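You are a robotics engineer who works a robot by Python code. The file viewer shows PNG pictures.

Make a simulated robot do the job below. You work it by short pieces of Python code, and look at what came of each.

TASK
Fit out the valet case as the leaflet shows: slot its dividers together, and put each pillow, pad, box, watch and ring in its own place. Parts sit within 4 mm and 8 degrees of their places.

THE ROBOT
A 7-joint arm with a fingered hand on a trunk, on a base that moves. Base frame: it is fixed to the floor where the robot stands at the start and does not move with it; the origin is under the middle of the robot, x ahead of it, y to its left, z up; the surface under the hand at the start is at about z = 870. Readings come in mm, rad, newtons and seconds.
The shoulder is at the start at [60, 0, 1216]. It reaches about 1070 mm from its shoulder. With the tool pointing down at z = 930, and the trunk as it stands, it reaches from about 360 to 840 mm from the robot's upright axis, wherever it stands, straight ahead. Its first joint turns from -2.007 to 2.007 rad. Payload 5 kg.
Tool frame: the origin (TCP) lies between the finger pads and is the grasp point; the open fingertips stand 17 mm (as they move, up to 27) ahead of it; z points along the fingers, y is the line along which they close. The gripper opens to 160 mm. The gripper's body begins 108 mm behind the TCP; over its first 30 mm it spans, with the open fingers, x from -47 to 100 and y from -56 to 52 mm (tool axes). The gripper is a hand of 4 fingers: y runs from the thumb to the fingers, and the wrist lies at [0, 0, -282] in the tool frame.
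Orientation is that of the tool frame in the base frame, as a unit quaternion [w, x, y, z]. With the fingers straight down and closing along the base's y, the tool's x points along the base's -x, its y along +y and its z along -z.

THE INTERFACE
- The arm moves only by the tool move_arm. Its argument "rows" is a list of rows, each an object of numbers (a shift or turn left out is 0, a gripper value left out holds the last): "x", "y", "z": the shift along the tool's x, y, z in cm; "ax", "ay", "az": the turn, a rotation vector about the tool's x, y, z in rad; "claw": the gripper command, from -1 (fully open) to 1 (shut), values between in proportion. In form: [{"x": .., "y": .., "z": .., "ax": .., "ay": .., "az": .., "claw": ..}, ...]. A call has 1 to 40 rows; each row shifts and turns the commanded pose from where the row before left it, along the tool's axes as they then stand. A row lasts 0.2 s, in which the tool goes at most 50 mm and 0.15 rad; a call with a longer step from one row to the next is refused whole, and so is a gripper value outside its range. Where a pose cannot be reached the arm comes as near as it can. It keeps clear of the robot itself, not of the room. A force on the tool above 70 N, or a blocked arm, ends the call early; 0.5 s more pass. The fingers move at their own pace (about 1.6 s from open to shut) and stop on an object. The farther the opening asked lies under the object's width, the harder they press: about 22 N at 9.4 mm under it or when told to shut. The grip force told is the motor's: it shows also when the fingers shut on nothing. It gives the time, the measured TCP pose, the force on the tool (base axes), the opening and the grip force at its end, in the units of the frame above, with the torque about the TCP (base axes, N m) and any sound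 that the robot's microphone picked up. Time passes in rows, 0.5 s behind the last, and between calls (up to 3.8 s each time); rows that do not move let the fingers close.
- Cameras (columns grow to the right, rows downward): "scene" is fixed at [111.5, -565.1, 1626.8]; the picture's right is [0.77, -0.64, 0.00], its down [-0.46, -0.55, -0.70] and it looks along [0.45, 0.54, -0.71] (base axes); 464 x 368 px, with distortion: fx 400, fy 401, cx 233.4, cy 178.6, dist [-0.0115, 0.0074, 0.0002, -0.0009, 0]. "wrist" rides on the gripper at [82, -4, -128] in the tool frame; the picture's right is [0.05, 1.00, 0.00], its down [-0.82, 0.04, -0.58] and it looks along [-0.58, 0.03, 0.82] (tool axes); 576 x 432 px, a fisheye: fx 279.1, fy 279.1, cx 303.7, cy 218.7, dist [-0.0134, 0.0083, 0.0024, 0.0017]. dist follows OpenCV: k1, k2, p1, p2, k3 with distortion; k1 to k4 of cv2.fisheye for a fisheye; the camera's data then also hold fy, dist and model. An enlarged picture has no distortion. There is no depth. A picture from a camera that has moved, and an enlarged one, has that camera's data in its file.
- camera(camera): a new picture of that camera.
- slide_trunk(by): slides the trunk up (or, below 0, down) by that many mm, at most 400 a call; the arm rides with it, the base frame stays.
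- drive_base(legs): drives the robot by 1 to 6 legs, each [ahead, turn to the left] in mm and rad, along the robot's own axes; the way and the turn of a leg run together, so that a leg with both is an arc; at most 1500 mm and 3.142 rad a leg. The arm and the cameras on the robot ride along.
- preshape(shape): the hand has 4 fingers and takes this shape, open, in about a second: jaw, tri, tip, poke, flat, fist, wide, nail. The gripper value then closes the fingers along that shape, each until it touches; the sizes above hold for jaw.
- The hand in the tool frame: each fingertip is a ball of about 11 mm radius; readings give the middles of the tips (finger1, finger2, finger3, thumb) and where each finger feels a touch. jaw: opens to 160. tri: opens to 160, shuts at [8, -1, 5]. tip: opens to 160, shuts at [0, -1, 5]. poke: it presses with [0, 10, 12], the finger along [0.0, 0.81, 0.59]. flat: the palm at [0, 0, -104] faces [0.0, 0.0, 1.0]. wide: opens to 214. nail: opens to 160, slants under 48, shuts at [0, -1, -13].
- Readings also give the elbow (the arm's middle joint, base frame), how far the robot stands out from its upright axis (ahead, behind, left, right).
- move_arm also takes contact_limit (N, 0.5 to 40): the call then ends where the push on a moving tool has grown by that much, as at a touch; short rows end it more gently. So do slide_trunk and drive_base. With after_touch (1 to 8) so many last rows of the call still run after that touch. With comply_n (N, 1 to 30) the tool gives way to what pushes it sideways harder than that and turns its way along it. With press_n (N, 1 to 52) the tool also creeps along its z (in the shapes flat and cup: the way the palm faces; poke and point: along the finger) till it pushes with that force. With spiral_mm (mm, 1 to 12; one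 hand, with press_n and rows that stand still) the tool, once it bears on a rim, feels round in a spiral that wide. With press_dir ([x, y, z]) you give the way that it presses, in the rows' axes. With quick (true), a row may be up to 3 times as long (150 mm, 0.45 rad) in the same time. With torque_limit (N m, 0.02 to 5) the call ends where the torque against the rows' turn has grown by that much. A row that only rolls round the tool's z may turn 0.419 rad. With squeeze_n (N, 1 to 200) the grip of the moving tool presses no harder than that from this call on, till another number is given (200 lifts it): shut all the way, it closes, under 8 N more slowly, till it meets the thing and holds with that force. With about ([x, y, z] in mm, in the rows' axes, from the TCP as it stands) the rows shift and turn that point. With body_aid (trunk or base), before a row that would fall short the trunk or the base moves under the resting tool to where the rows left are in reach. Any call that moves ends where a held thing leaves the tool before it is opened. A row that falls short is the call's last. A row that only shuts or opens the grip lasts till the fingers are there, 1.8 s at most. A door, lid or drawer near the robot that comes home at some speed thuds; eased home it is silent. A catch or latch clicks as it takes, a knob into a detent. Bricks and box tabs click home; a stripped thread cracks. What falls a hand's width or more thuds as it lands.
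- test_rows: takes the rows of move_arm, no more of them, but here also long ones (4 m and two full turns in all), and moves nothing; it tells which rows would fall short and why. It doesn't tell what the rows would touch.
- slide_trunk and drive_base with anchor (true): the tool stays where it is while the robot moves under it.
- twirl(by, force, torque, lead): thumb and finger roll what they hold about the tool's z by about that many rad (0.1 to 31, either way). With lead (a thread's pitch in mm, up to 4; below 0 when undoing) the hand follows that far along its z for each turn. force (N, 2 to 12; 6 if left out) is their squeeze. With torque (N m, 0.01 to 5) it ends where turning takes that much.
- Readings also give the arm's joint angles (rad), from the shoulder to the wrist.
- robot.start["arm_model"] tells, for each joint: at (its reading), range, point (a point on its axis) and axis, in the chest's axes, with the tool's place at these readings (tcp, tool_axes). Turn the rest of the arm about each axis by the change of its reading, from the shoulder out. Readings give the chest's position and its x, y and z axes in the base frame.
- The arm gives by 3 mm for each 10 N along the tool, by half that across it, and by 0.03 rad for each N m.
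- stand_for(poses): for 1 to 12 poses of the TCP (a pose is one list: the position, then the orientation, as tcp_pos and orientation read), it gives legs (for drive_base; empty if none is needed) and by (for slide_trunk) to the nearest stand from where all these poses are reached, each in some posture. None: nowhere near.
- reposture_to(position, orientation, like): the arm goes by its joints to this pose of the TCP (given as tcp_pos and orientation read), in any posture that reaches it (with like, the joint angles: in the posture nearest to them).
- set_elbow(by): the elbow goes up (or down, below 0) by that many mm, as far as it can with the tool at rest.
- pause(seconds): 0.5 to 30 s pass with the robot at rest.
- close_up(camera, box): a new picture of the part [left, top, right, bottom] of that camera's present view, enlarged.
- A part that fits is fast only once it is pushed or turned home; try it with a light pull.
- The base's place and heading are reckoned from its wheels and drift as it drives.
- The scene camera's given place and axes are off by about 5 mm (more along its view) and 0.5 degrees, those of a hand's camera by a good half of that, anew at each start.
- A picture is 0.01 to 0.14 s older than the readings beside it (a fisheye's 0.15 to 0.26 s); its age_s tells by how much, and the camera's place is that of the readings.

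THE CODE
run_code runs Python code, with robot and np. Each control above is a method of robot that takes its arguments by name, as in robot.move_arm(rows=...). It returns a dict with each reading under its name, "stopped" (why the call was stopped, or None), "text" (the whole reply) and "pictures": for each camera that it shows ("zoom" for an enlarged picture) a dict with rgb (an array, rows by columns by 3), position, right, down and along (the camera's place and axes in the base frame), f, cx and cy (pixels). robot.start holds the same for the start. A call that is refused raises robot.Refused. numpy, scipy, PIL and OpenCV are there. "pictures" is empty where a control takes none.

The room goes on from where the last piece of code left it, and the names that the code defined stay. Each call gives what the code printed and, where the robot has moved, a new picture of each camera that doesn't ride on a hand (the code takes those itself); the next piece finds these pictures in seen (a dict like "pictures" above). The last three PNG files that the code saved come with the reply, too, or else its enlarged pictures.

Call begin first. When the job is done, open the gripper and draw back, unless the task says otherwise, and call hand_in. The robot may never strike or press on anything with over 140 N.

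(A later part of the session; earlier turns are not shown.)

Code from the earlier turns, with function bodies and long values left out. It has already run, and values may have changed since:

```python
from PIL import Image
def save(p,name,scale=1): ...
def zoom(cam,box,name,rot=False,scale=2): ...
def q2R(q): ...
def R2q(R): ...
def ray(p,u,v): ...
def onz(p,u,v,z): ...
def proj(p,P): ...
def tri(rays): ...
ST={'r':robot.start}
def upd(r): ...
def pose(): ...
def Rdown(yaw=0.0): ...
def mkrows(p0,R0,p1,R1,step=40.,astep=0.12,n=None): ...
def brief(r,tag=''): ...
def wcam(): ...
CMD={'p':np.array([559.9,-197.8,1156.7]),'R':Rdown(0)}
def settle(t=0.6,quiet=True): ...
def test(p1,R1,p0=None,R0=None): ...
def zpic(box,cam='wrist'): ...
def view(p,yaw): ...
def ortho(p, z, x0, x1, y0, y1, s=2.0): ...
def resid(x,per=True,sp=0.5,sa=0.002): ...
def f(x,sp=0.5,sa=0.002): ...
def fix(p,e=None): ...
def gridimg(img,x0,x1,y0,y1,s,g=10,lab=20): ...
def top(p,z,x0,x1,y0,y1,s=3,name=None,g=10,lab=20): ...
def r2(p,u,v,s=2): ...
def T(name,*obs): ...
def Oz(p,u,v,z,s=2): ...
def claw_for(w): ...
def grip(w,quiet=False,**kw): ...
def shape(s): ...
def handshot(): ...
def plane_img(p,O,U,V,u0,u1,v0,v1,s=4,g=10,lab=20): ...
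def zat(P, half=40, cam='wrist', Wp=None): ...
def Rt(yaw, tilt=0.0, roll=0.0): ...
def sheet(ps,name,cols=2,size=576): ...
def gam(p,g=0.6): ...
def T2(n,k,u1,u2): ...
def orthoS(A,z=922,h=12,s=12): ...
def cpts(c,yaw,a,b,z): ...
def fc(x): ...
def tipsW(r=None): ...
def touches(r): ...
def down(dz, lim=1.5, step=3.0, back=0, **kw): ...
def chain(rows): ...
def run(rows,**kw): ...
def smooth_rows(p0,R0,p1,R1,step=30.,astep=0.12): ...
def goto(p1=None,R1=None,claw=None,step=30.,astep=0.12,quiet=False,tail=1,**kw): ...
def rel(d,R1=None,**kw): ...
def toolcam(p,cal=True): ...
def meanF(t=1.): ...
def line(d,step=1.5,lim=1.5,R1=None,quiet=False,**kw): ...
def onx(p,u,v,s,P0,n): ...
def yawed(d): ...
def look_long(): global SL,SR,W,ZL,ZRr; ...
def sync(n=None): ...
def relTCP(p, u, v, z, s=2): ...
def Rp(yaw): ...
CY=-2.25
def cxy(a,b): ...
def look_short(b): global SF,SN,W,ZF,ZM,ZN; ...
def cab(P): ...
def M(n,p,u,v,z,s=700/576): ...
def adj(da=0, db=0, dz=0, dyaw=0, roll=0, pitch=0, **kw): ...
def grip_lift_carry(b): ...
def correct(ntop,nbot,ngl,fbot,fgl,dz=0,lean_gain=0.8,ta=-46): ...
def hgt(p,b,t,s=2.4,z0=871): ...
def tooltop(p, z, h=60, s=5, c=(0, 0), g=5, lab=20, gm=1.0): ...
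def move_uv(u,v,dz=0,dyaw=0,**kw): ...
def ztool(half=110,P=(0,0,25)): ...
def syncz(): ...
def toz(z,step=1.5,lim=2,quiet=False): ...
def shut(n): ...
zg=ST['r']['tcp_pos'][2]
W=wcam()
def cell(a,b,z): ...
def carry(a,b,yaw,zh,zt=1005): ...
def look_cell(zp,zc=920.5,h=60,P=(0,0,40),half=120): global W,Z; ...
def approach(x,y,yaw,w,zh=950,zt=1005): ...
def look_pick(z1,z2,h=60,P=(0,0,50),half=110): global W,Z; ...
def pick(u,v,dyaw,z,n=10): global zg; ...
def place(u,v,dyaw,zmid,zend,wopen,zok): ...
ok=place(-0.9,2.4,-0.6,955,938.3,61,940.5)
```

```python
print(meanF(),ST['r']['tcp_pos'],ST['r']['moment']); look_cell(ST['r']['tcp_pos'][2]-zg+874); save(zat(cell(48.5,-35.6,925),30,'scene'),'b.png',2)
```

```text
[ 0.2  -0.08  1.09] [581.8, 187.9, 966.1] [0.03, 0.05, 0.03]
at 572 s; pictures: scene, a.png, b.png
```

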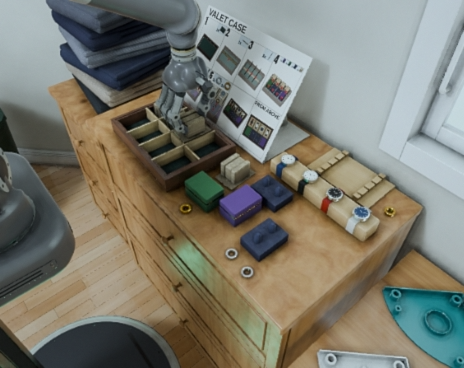

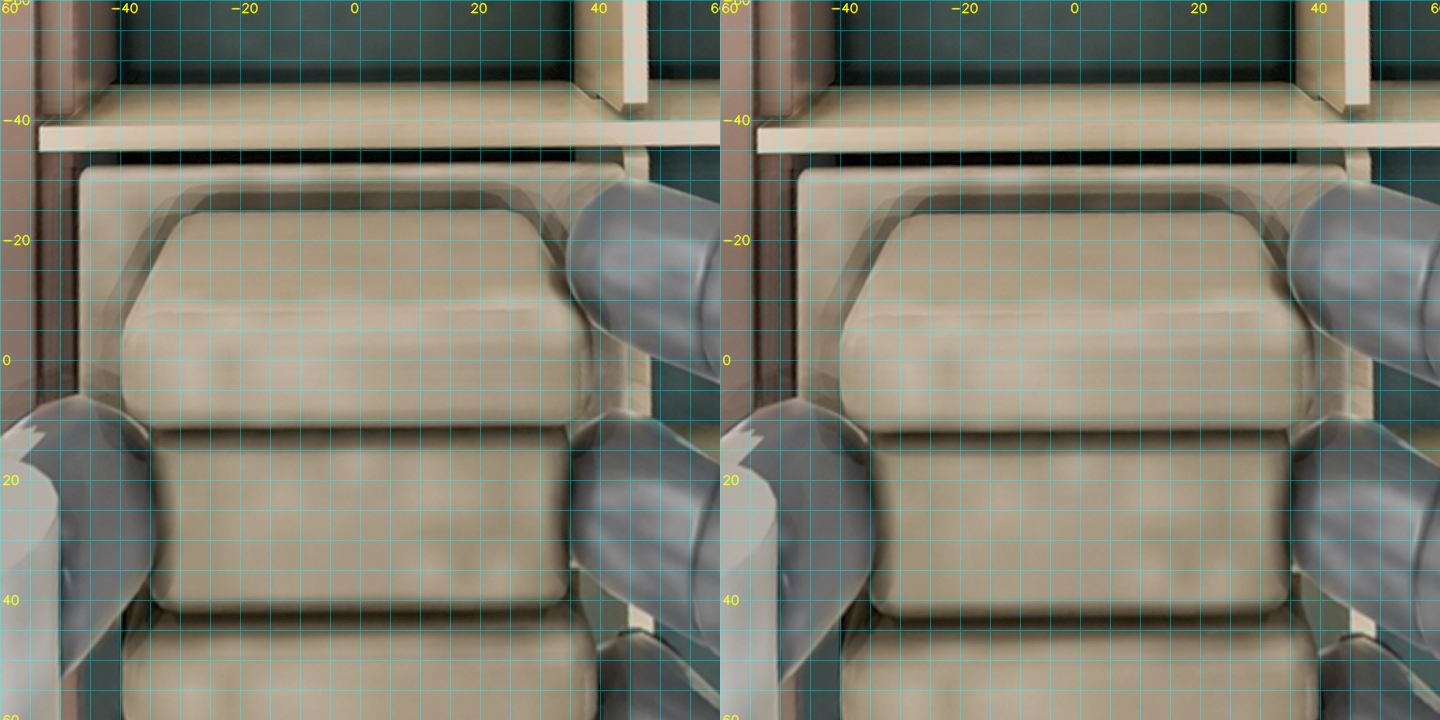

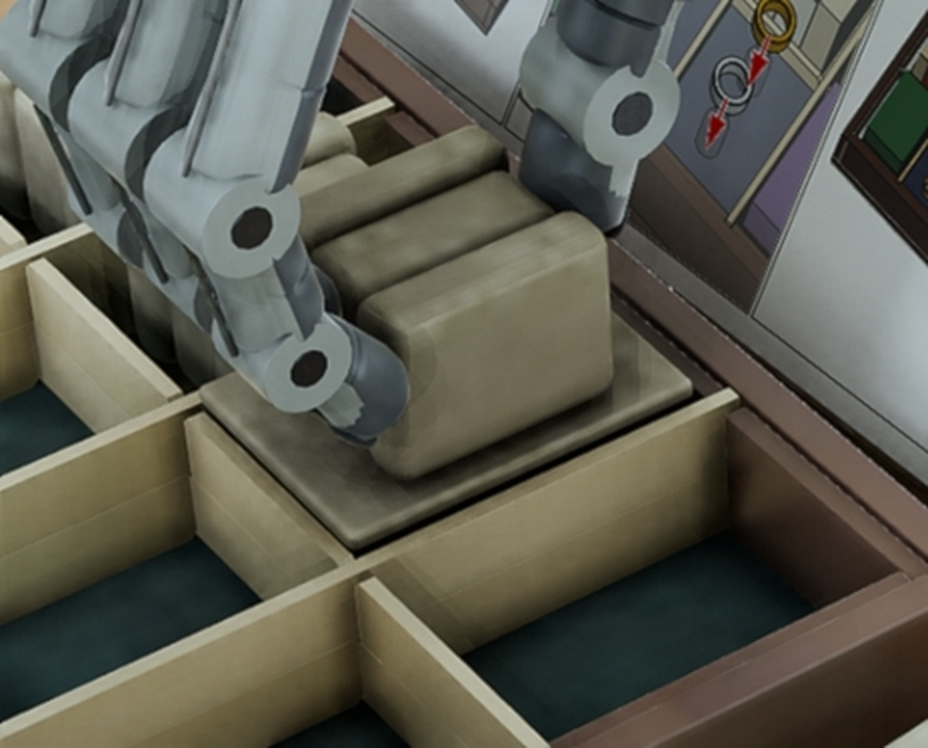

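```python
rel([0,0,3],quiet=True)
ok=place(-1.2,-1.1,0,955,938.3,61,940.5); print(ok); assert ok
look_cell(932); Image.open('a.png').save('b.png')
approach(594,8,-270+4.3,63,zh=955); look_pick(918,874); save(W,'w.png',2)
```

```text
t 576.4 p [582.9, 187.1, 955.2] yaw 87.41 tilt 0.26 F [-0.5, 0.2, 0.2] M [0.02, 0.02, 0.03] w 50.7 g 10.4 
   ['touch: [[27.8, 27.7, 7.0], [0.0, 25.9, 5.9], [-25.8, 28.4, 6.0], [-0.9, -27.2, 4.4]]']
 t 580.6 p [582.2, 186.8, 939.6] yaw 87.41 tilt 0.23 F [0.5, 0.0, 0.2] M [0.03, 0.03, 0.01] w 50.5 g 9.9 STOP stopped in row 17: the force on the tool changed by as much as was asked; the commanded pose now lies on the row's line, as far along as the tool got
   ['touch: [[28.3, 28.3, 6.9], [-0.5, 26.5, 6.3], [-28.3, 30.1, 9.1], [0.4, -28.2, 4.3]]']
[-0.15  0.12  0.51]
 t 583.4 p [582.6, 186.4, 940.0] yaw 87.41 tilt 0.26 F [0.9, 0.2, 0.2] M [-0.01, -0.01, -0.03] w 59.7 g 0.0 
   tips [[29.7, 41.1, 6.5], [-0.2, 41.0, 6.6], [-30.0, 39.9, 6.5], [-0.4, -43.0, 4.0]] []
 t 585.5 p [581.6, 186.0, 974.2] yaw 87.41 tilt 0.26 F [0.9, -0.4, 1.1] M [0.01, 0.02, 0.0] w 60.3 g 0.1 
True
 t 593.4 p [594.5, 9.0, 955.2] yaw 94.30 tilt 0.11 F [0.1, 0.3, 0.9] M [0.03, -0.01, -0.03] w 61.6 g 0.0
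at 593 s; pictures: scene, b.png, a.png, w.png
```

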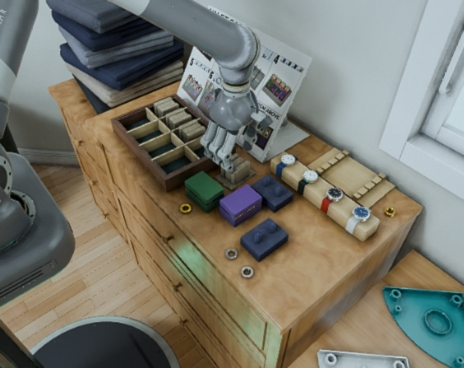

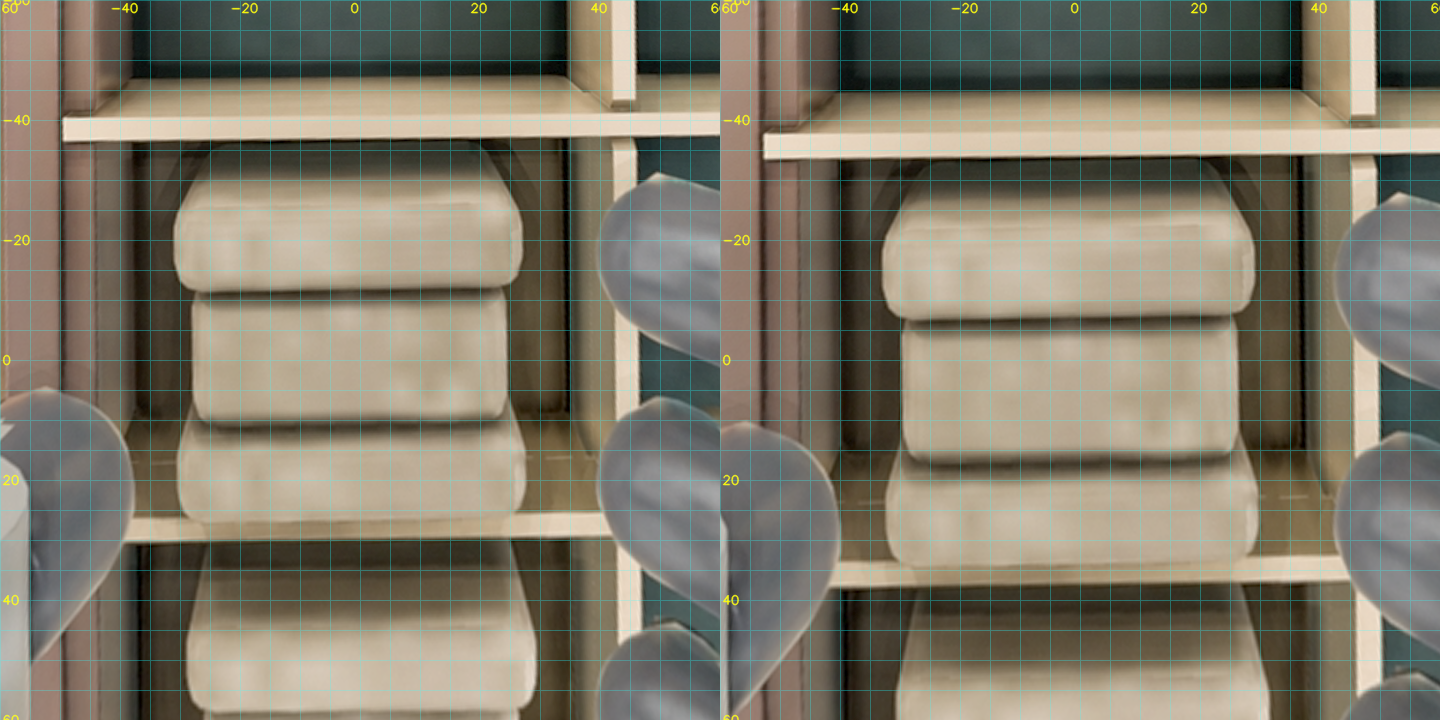

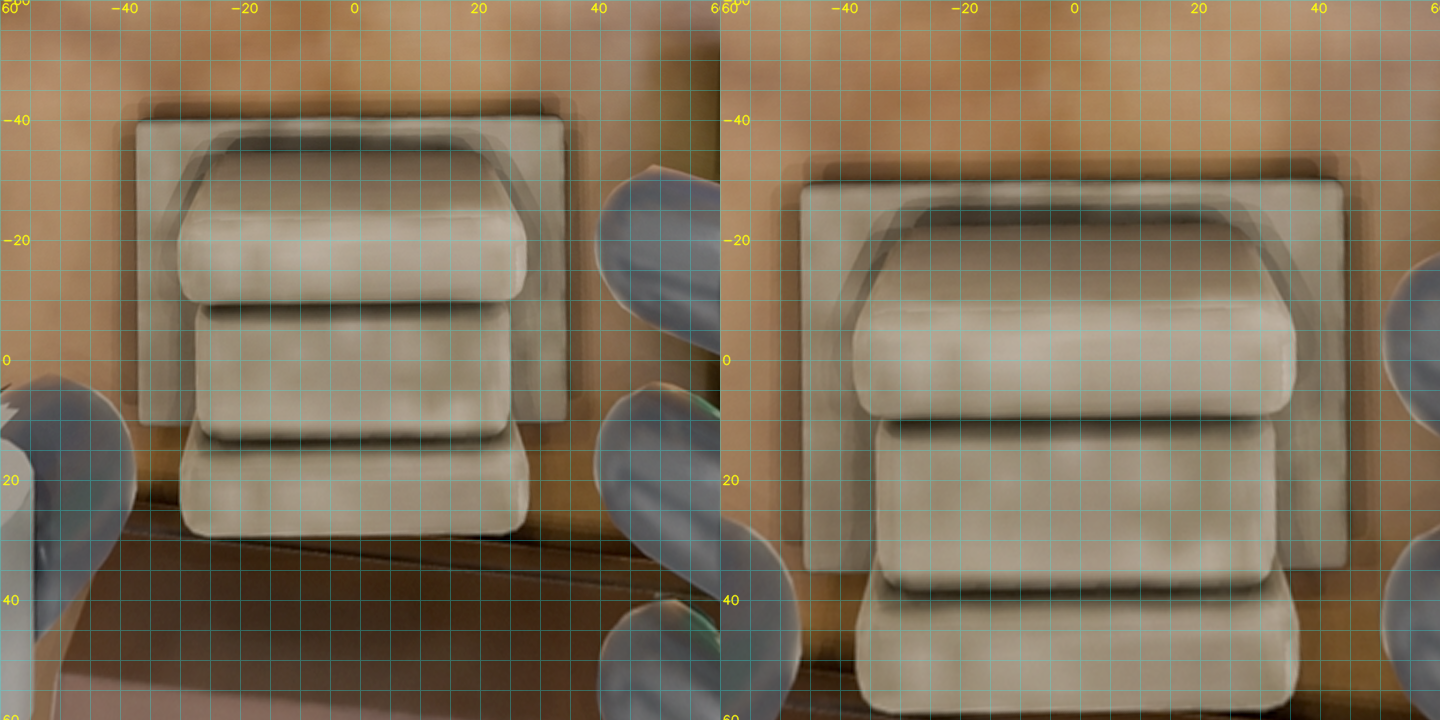

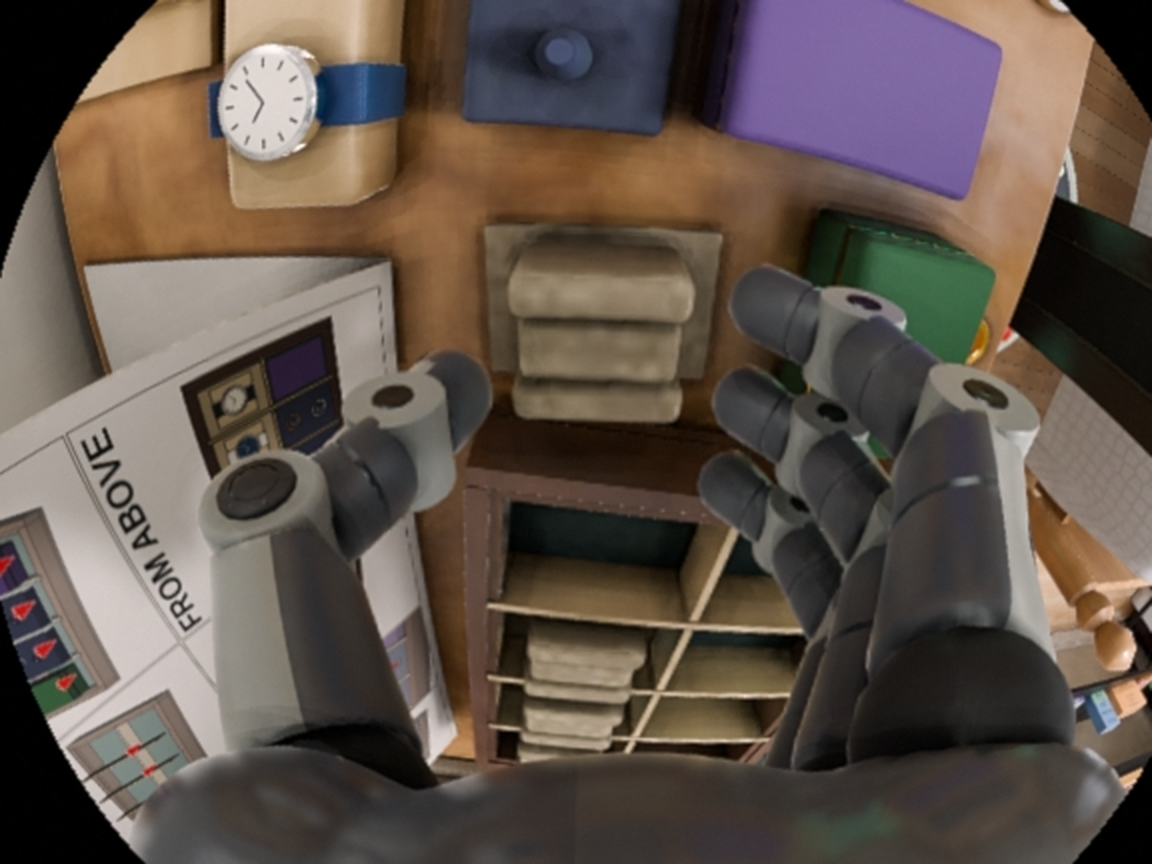

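```python
pick(-0.8,2.5,0.4,917)
carry(46,-105,-270+CY-0.3,969)
look_cell(ST['r']['tcp_pos'][2]-zg+874)
```

```text
t 598.0 p [596.0, 10.1, 916.1] yaw 94.78 tilt 0.11 F [0.0, -0.2, 0.4] M [0.01, -0.02, -0.01] w 61.6 g 0.1 
   []
 t 599.4 p [596.1, 10.2, 916.1] yaw 94.78 tilt 0.11 F [-0.5, 0.5, 0.0] M [0.02, -0.02, 0.02] w 51.6 g 10.3 
   [[30.5, 36.0, 5.5], [-0.5, 35.0, 5.5], [-30.2, 37.0, 6.6], [-0.6, -37.6, 4.3]] ['touch: [[27.2, 29.0, 5.8], [-0.2, 26.0, 5.7], [-26.1, 28.1, 6.4], [-0.2, -27.4, 4.9]]']
[-0.05  0.18  0.12]
 t 602.3 p [595.4, 10.2, 932.1] yaw 94.78 tilt 0.16 F [0.8, -0.3, -0.9] M [0.0, -0.01, 0.02] w 51.5 g 9.7 
   ['touch: [[26.6, 28.2, 6.2], [0.4, 25.9, 6.0], [-28.1, 28.2, 5.9], [0.1, -27.9, 3.7]]']
every row is in reach
fingertips at the last pose, as now bent (base frame): [[541.0, 88.0, 999.0], [544.0, 118.0, 999.0], [543.0, 148.0, 999.0], [617.0, 115.0, 1001.0]]
 t 609.5 p [577.5, 116.7, 967.2] yaw 87.89 tilt 0.11 F [0.2, -0.3, 0.8] M [0.0, 0.03, -0.02] w 51.5 g 10.1 
['touch: [[26.6, 28.3, 6.1], [-0.1, 25.4, 6.5], [-26.8, 28.1, 6.6], [0.3, -27.8, 4.2]]']
at 610 s; pictures: scene, a.png
```

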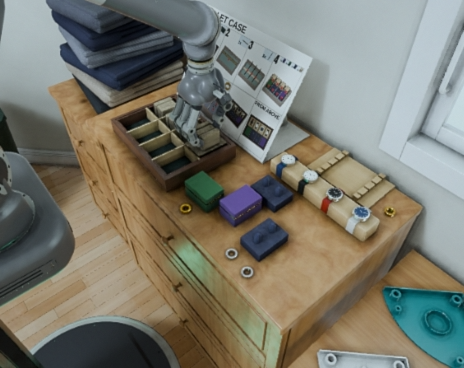

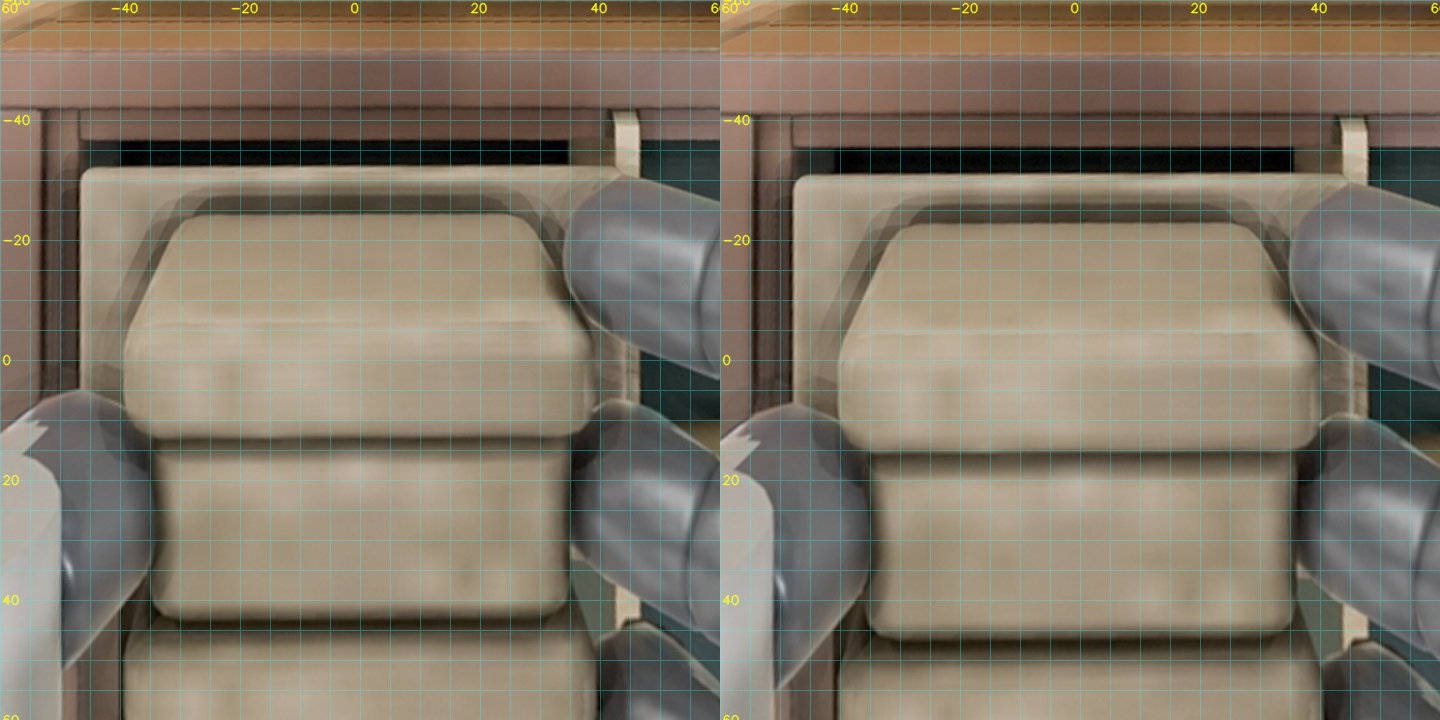

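```python
rel([0,0,1.5],quiet=True)
ok=place(-1.2,-1.9,-0.3,955,938.3,61,940.5); print(ok); assert ok
look_cell(932); Image.open('a.png').save('b.png')
save(zat([509,-195,910],20,'scene'),'c.png',2.4)
save(zat(cell(48.5,0,925),55,'scene'),'d.png',2.4)
```

```text
t 613.9 p [580.3, 114.4, 955.6] yaw 87.41 tilt 0.26 F [0.1, -0.5, -0.6] M [-0.01, 0.0, 0.0] w 51.5 g 10.3 
   ['touch: [[27.0, 28.2, 6.5], [-0.1, 26.1, 6.3], [-27.0, 28.5, 5.9], [-0.3, -28.4, 4.3]]']
 t 617.6 p [579.8, 115.8, 937.3] yaw 87.41 tilt 0.26 F [-0.4, 0.1, 0.5] M [0.04, 0.06, 0.02] w 51.5 g 9.8 
   ['touch: [[27.9, 28.0, 6.3], [-0.3, 25.2, 6.1], [-28.6, 30.1, 9.6], [-0.5, -28.0, 3.1]]']
[0.21 0.06 0.  ]
 t 619.7 p [579.7, 115.8, 937.5] yaw 87.41 tilt 0.26 F [-0.1, 0.2, 0.2] M [0.0, 0.02, -0.01] w 59.4 g 0.1 
   tips [[30.0, 40.0, 5.6], [-0.4, 40.2, 5.9], [-29.5, 39.5, 5.7], [-0.2, -42.9, 4.7]] []
 t 621.7 p [578.4, 114.1, 973.1] yaw 87.41 tilt 0.11 F [0.4, 0.4, -0.3] M [0.0, -0.04, 0.02] w 59.7 g 0.0 
True
at 622 s; pictures: scene, b.png, c.png, d.png
```

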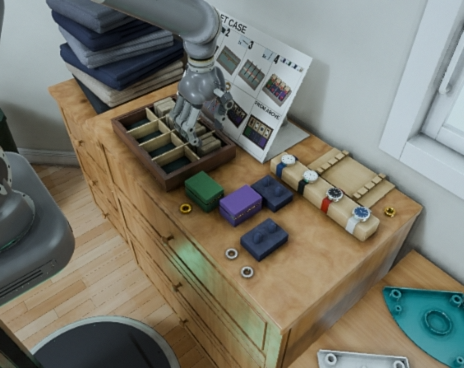

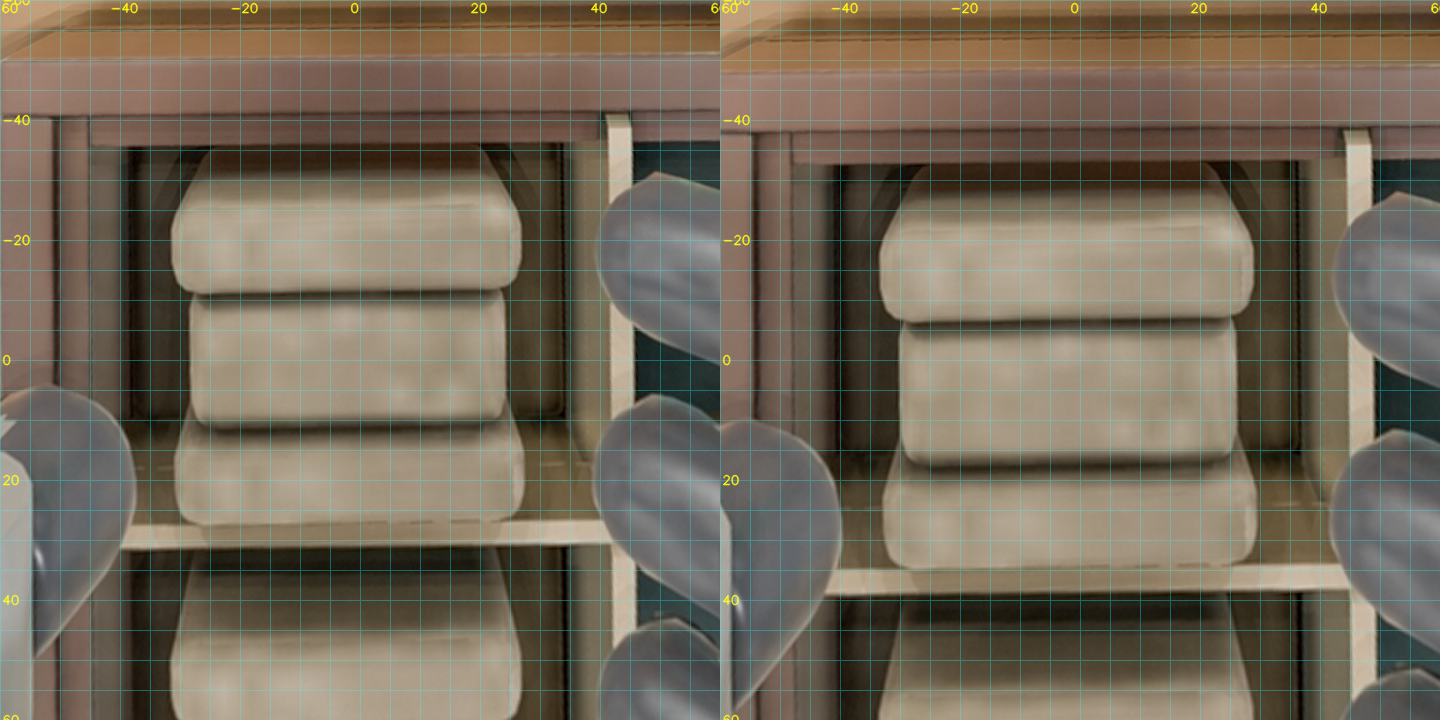

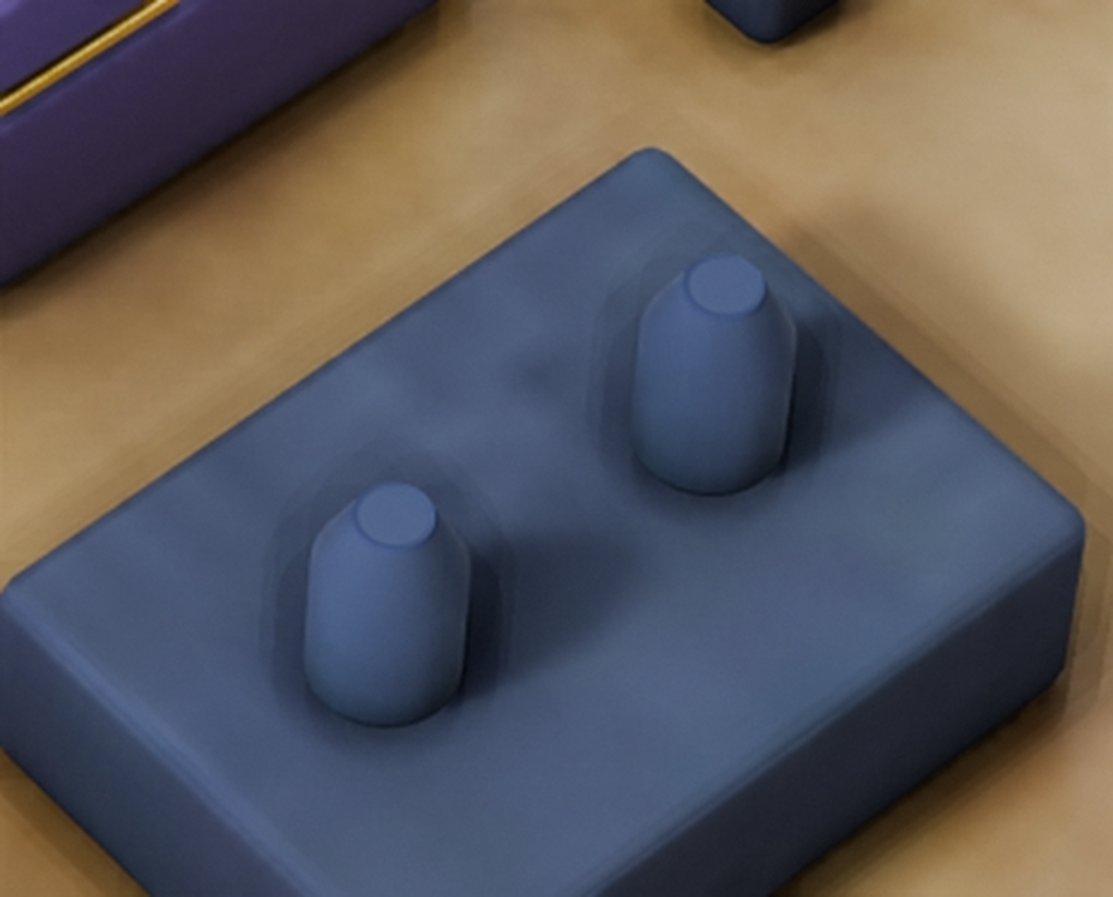

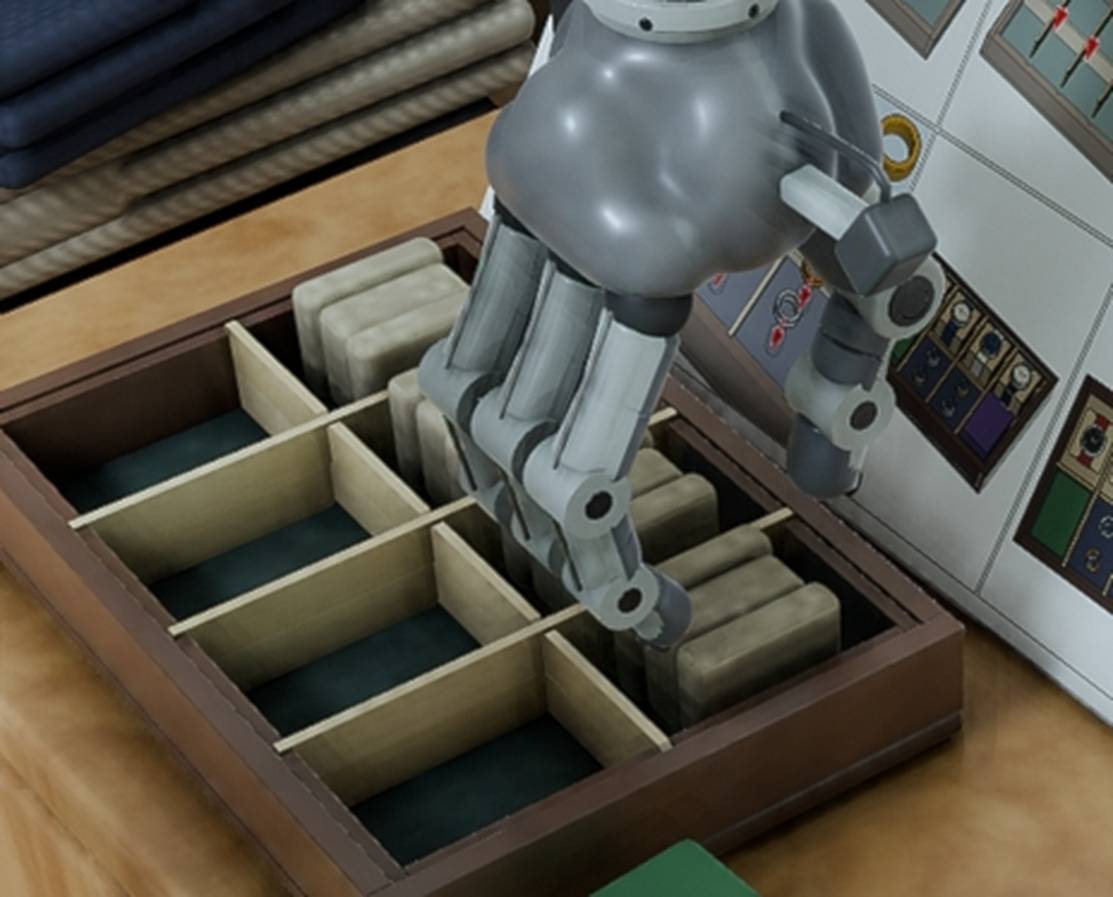

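```python
goto([*CMD['p'][:2],1020],step=25,quiet=True); goto([531,-195,1020],Rdown(-180),quiet=True); shape('tip'); grip(26)
approach(531.3,-194.8,-179.5,26,zh=950,zt=1000); look_pick(901,924,h=60,P=(0,0,45)); save(W,'w.png',2)
```

```text
t 632.3 p [532.0, -193.9, 1021.6] yaw 179.89 tilt 0.36 F [-0.7, -0.1, 0.9] M [0.0, -0.01, 0.0] w 26.7 g 0.1 
   tips [[29.9, 119.3, -10.0], [-0.2, 18.6, 4.5], [-30.2, 121.6, -11.4], [0.2, -26.1, 3.1]] []
 t 638.3 p [531.3, -196.1, 949.8] yaw -179.20 tilt 0.23 F [0.1, 0.2, 0.4] M [0.03, -0.01, 0.01] w 26.2 g 0.2
at 638 s; pictures: scene, a.png, w.png
```

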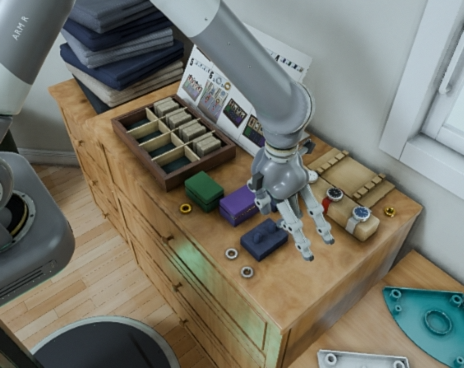

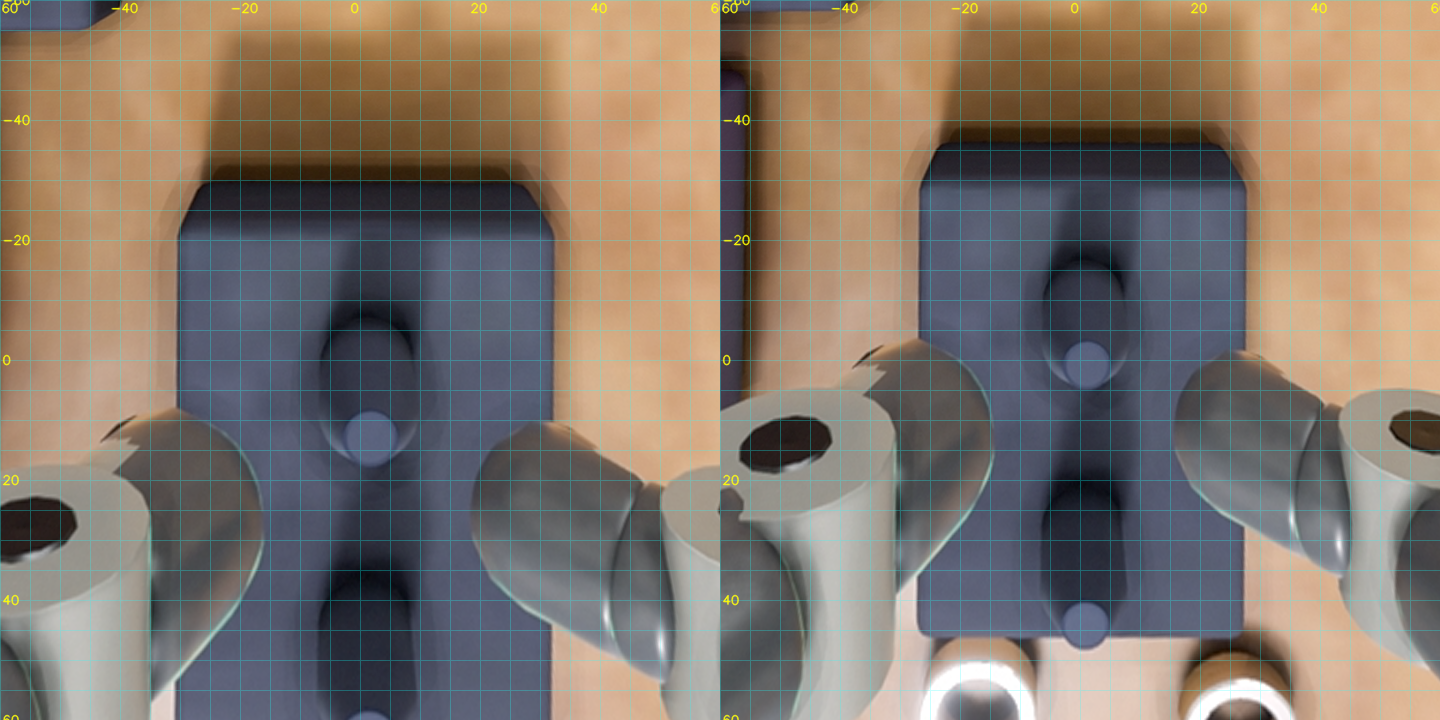

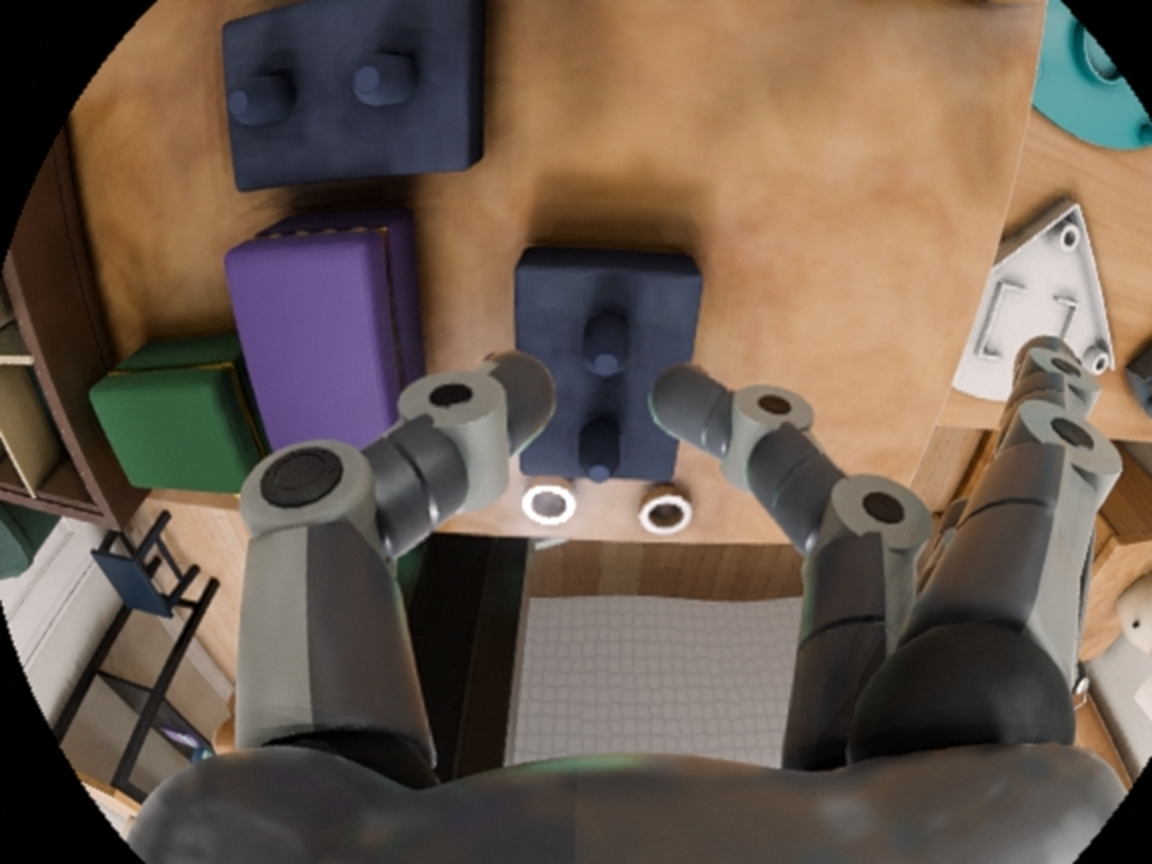

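```python
move_uv(1.1,1.1,-20,-0.2,quiet=True); r=toz(915,1.0,1.2); print(tipsW())
rel([0,0,0.7],quiet=True); r=shut(12); print(meanF()); zg=ST['r']['tcp_pos'][2]
r=line([0,0,15],1.5,4); print(meanF(),ST['r']['moment'])
look_pick(ST['r']['tcp_pos'][2]-zg+901,ST['r']['tcp_pos'][2]-zg+925,h=60,P=(0,0,25)); save(zat([509,-195,915],28,'scene'),'b.png',2)
```

```text
t 643.8 p [529.6, -198.3, 916.7] yaw -179.20 tilt 0.16 F [0.4, 0.7, 0.5] M [0.02, 0.01, 0.02] w 26.2 g 0.1 STOP stopped in row 16: the force on the tool changed by as much as was asked; the commanded pose now lies on the row's line, as far along as the tool got
   ['touch: [-, -, -, [0.8, -29.1, 19.2]]']
[[ 561.68 -322.93  932.19]
 [ 529.4  -220.42  910.64]
 [ 501.17 -322.58  931.81]
 [ 529.12 -171.61  912.85]]
 t 646.1 p [529.8, -198.3, 917.0] yaw -179.20 tilt 0.26 F [-0.4, -0.3, -0.6] M [0.01, 0.03, 0.01] w 12.9 g 11.9 
   [[30.2, 102.9, 1.6], [0.2, 16.4, 5.9], [-30.3, 102.9, 0.3], [0.3, -16.5, 3.9]] ['touch: [-, [0.4, 8.2, 4.4], -, [-0.3, -8.0, 4.2]]']
[-0.2   0.37 -0.04]
 t 649.6 p [529.5, -196.4, 932.8] yaw -179.20 tilt 0.23 F [0.2, 0.7, -0.1] M [0.02, 0.0, 0.02] w 12.9 g 12.2 
   ['touch: [-, [0.2, 8.3, 4.3], -, [0.7, -7.9, 4.0]]']
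[ 0.1   0.01 -0.37] [-0.02, -0.02, 0.02]
at 651 s; pictures: scene, a.png, b.png
```

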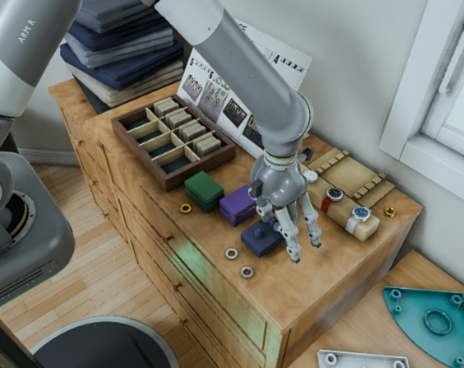

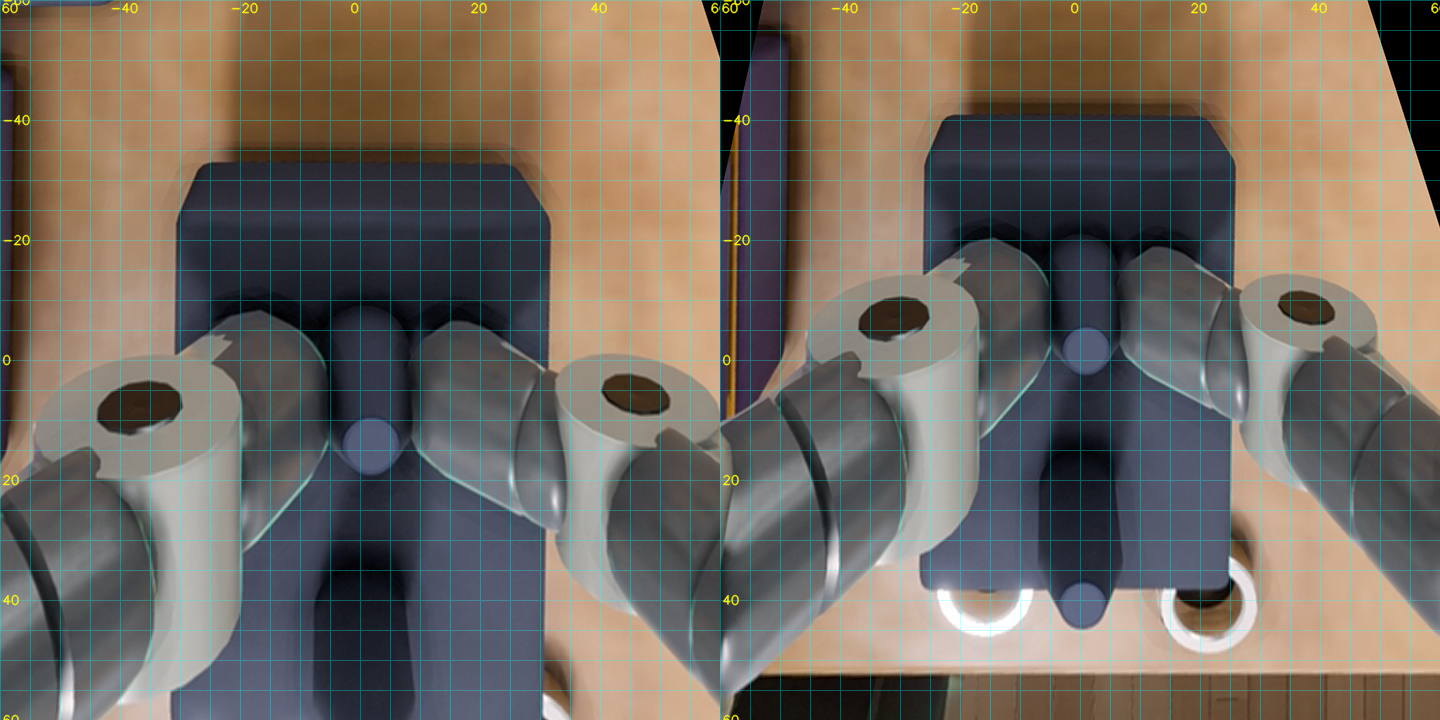

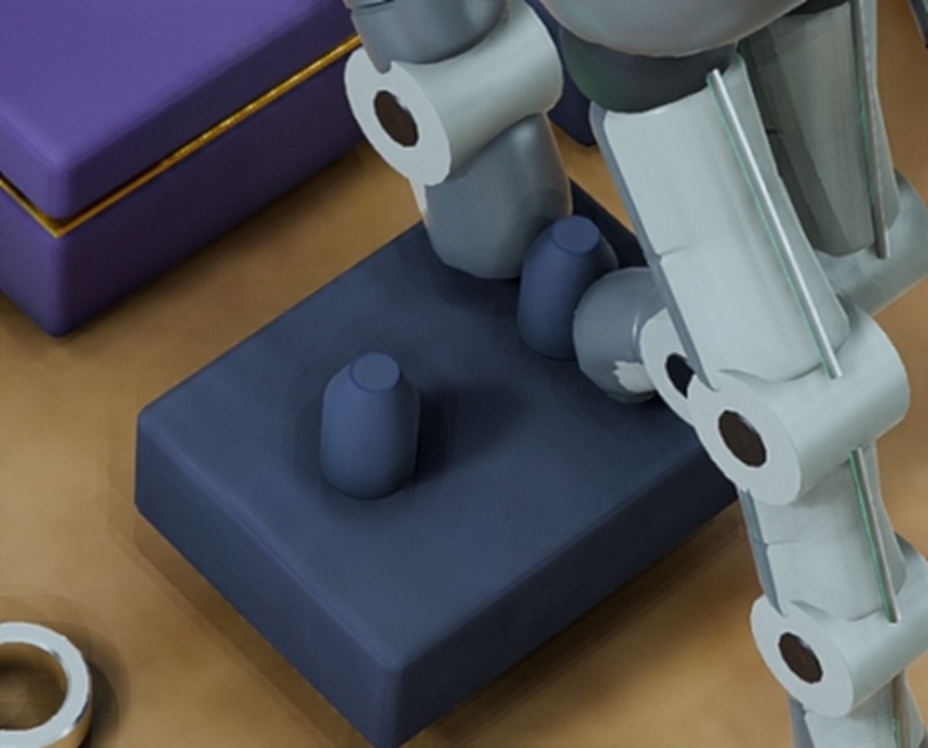

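```python
carry(-26.9,35.6,-180+CY,972,zt=1010)
zp=ST['r']['tcp_pos'][2]-zg
W=wcam(); Z=ztool(130,(0,0,30))
Image.fromarray(np.hstack([tooltop(Z,zp+898.5,60,6,c=(0,20),gm=.6),tooltop(Z,920.5,60,6,c=(0,20),gm=.6)])).save('a.png')
save(W,'w.png',2); save(zat(cell(-48,35.6,930),30,'scene'),'b.png',2); print(ST['r']['fingertips'])
```

```text
every row is in reach
fingertips at the last pose, as now bent (base frame): [[536.0, 159.0, 1005.0], [509.0, 242.0, 1003.0], [476.0, 164.0, 1005.0], [510.0, 275.0, 1005.0]]
 t 660.7 p [509.9, 260.0, 973.2] yaw 178.17 tilt 0.16 F [-0.6, -0.3, -0.8] M [0.01, 0.02, -0.02] w 12.9 g 12.1 
['touch: [-, [-0.6, 7.8, 5.0], -, [0.4, -7.7, 5.3]]']
[[30.5, 97.6, 3.8], [0.2, 16.4, 5.9], [-29.9, 94.6, 4.0], [0.3, -16.5, 3.9]]
at 661 s; pictures: scene, a.png, w.png, b.png
```

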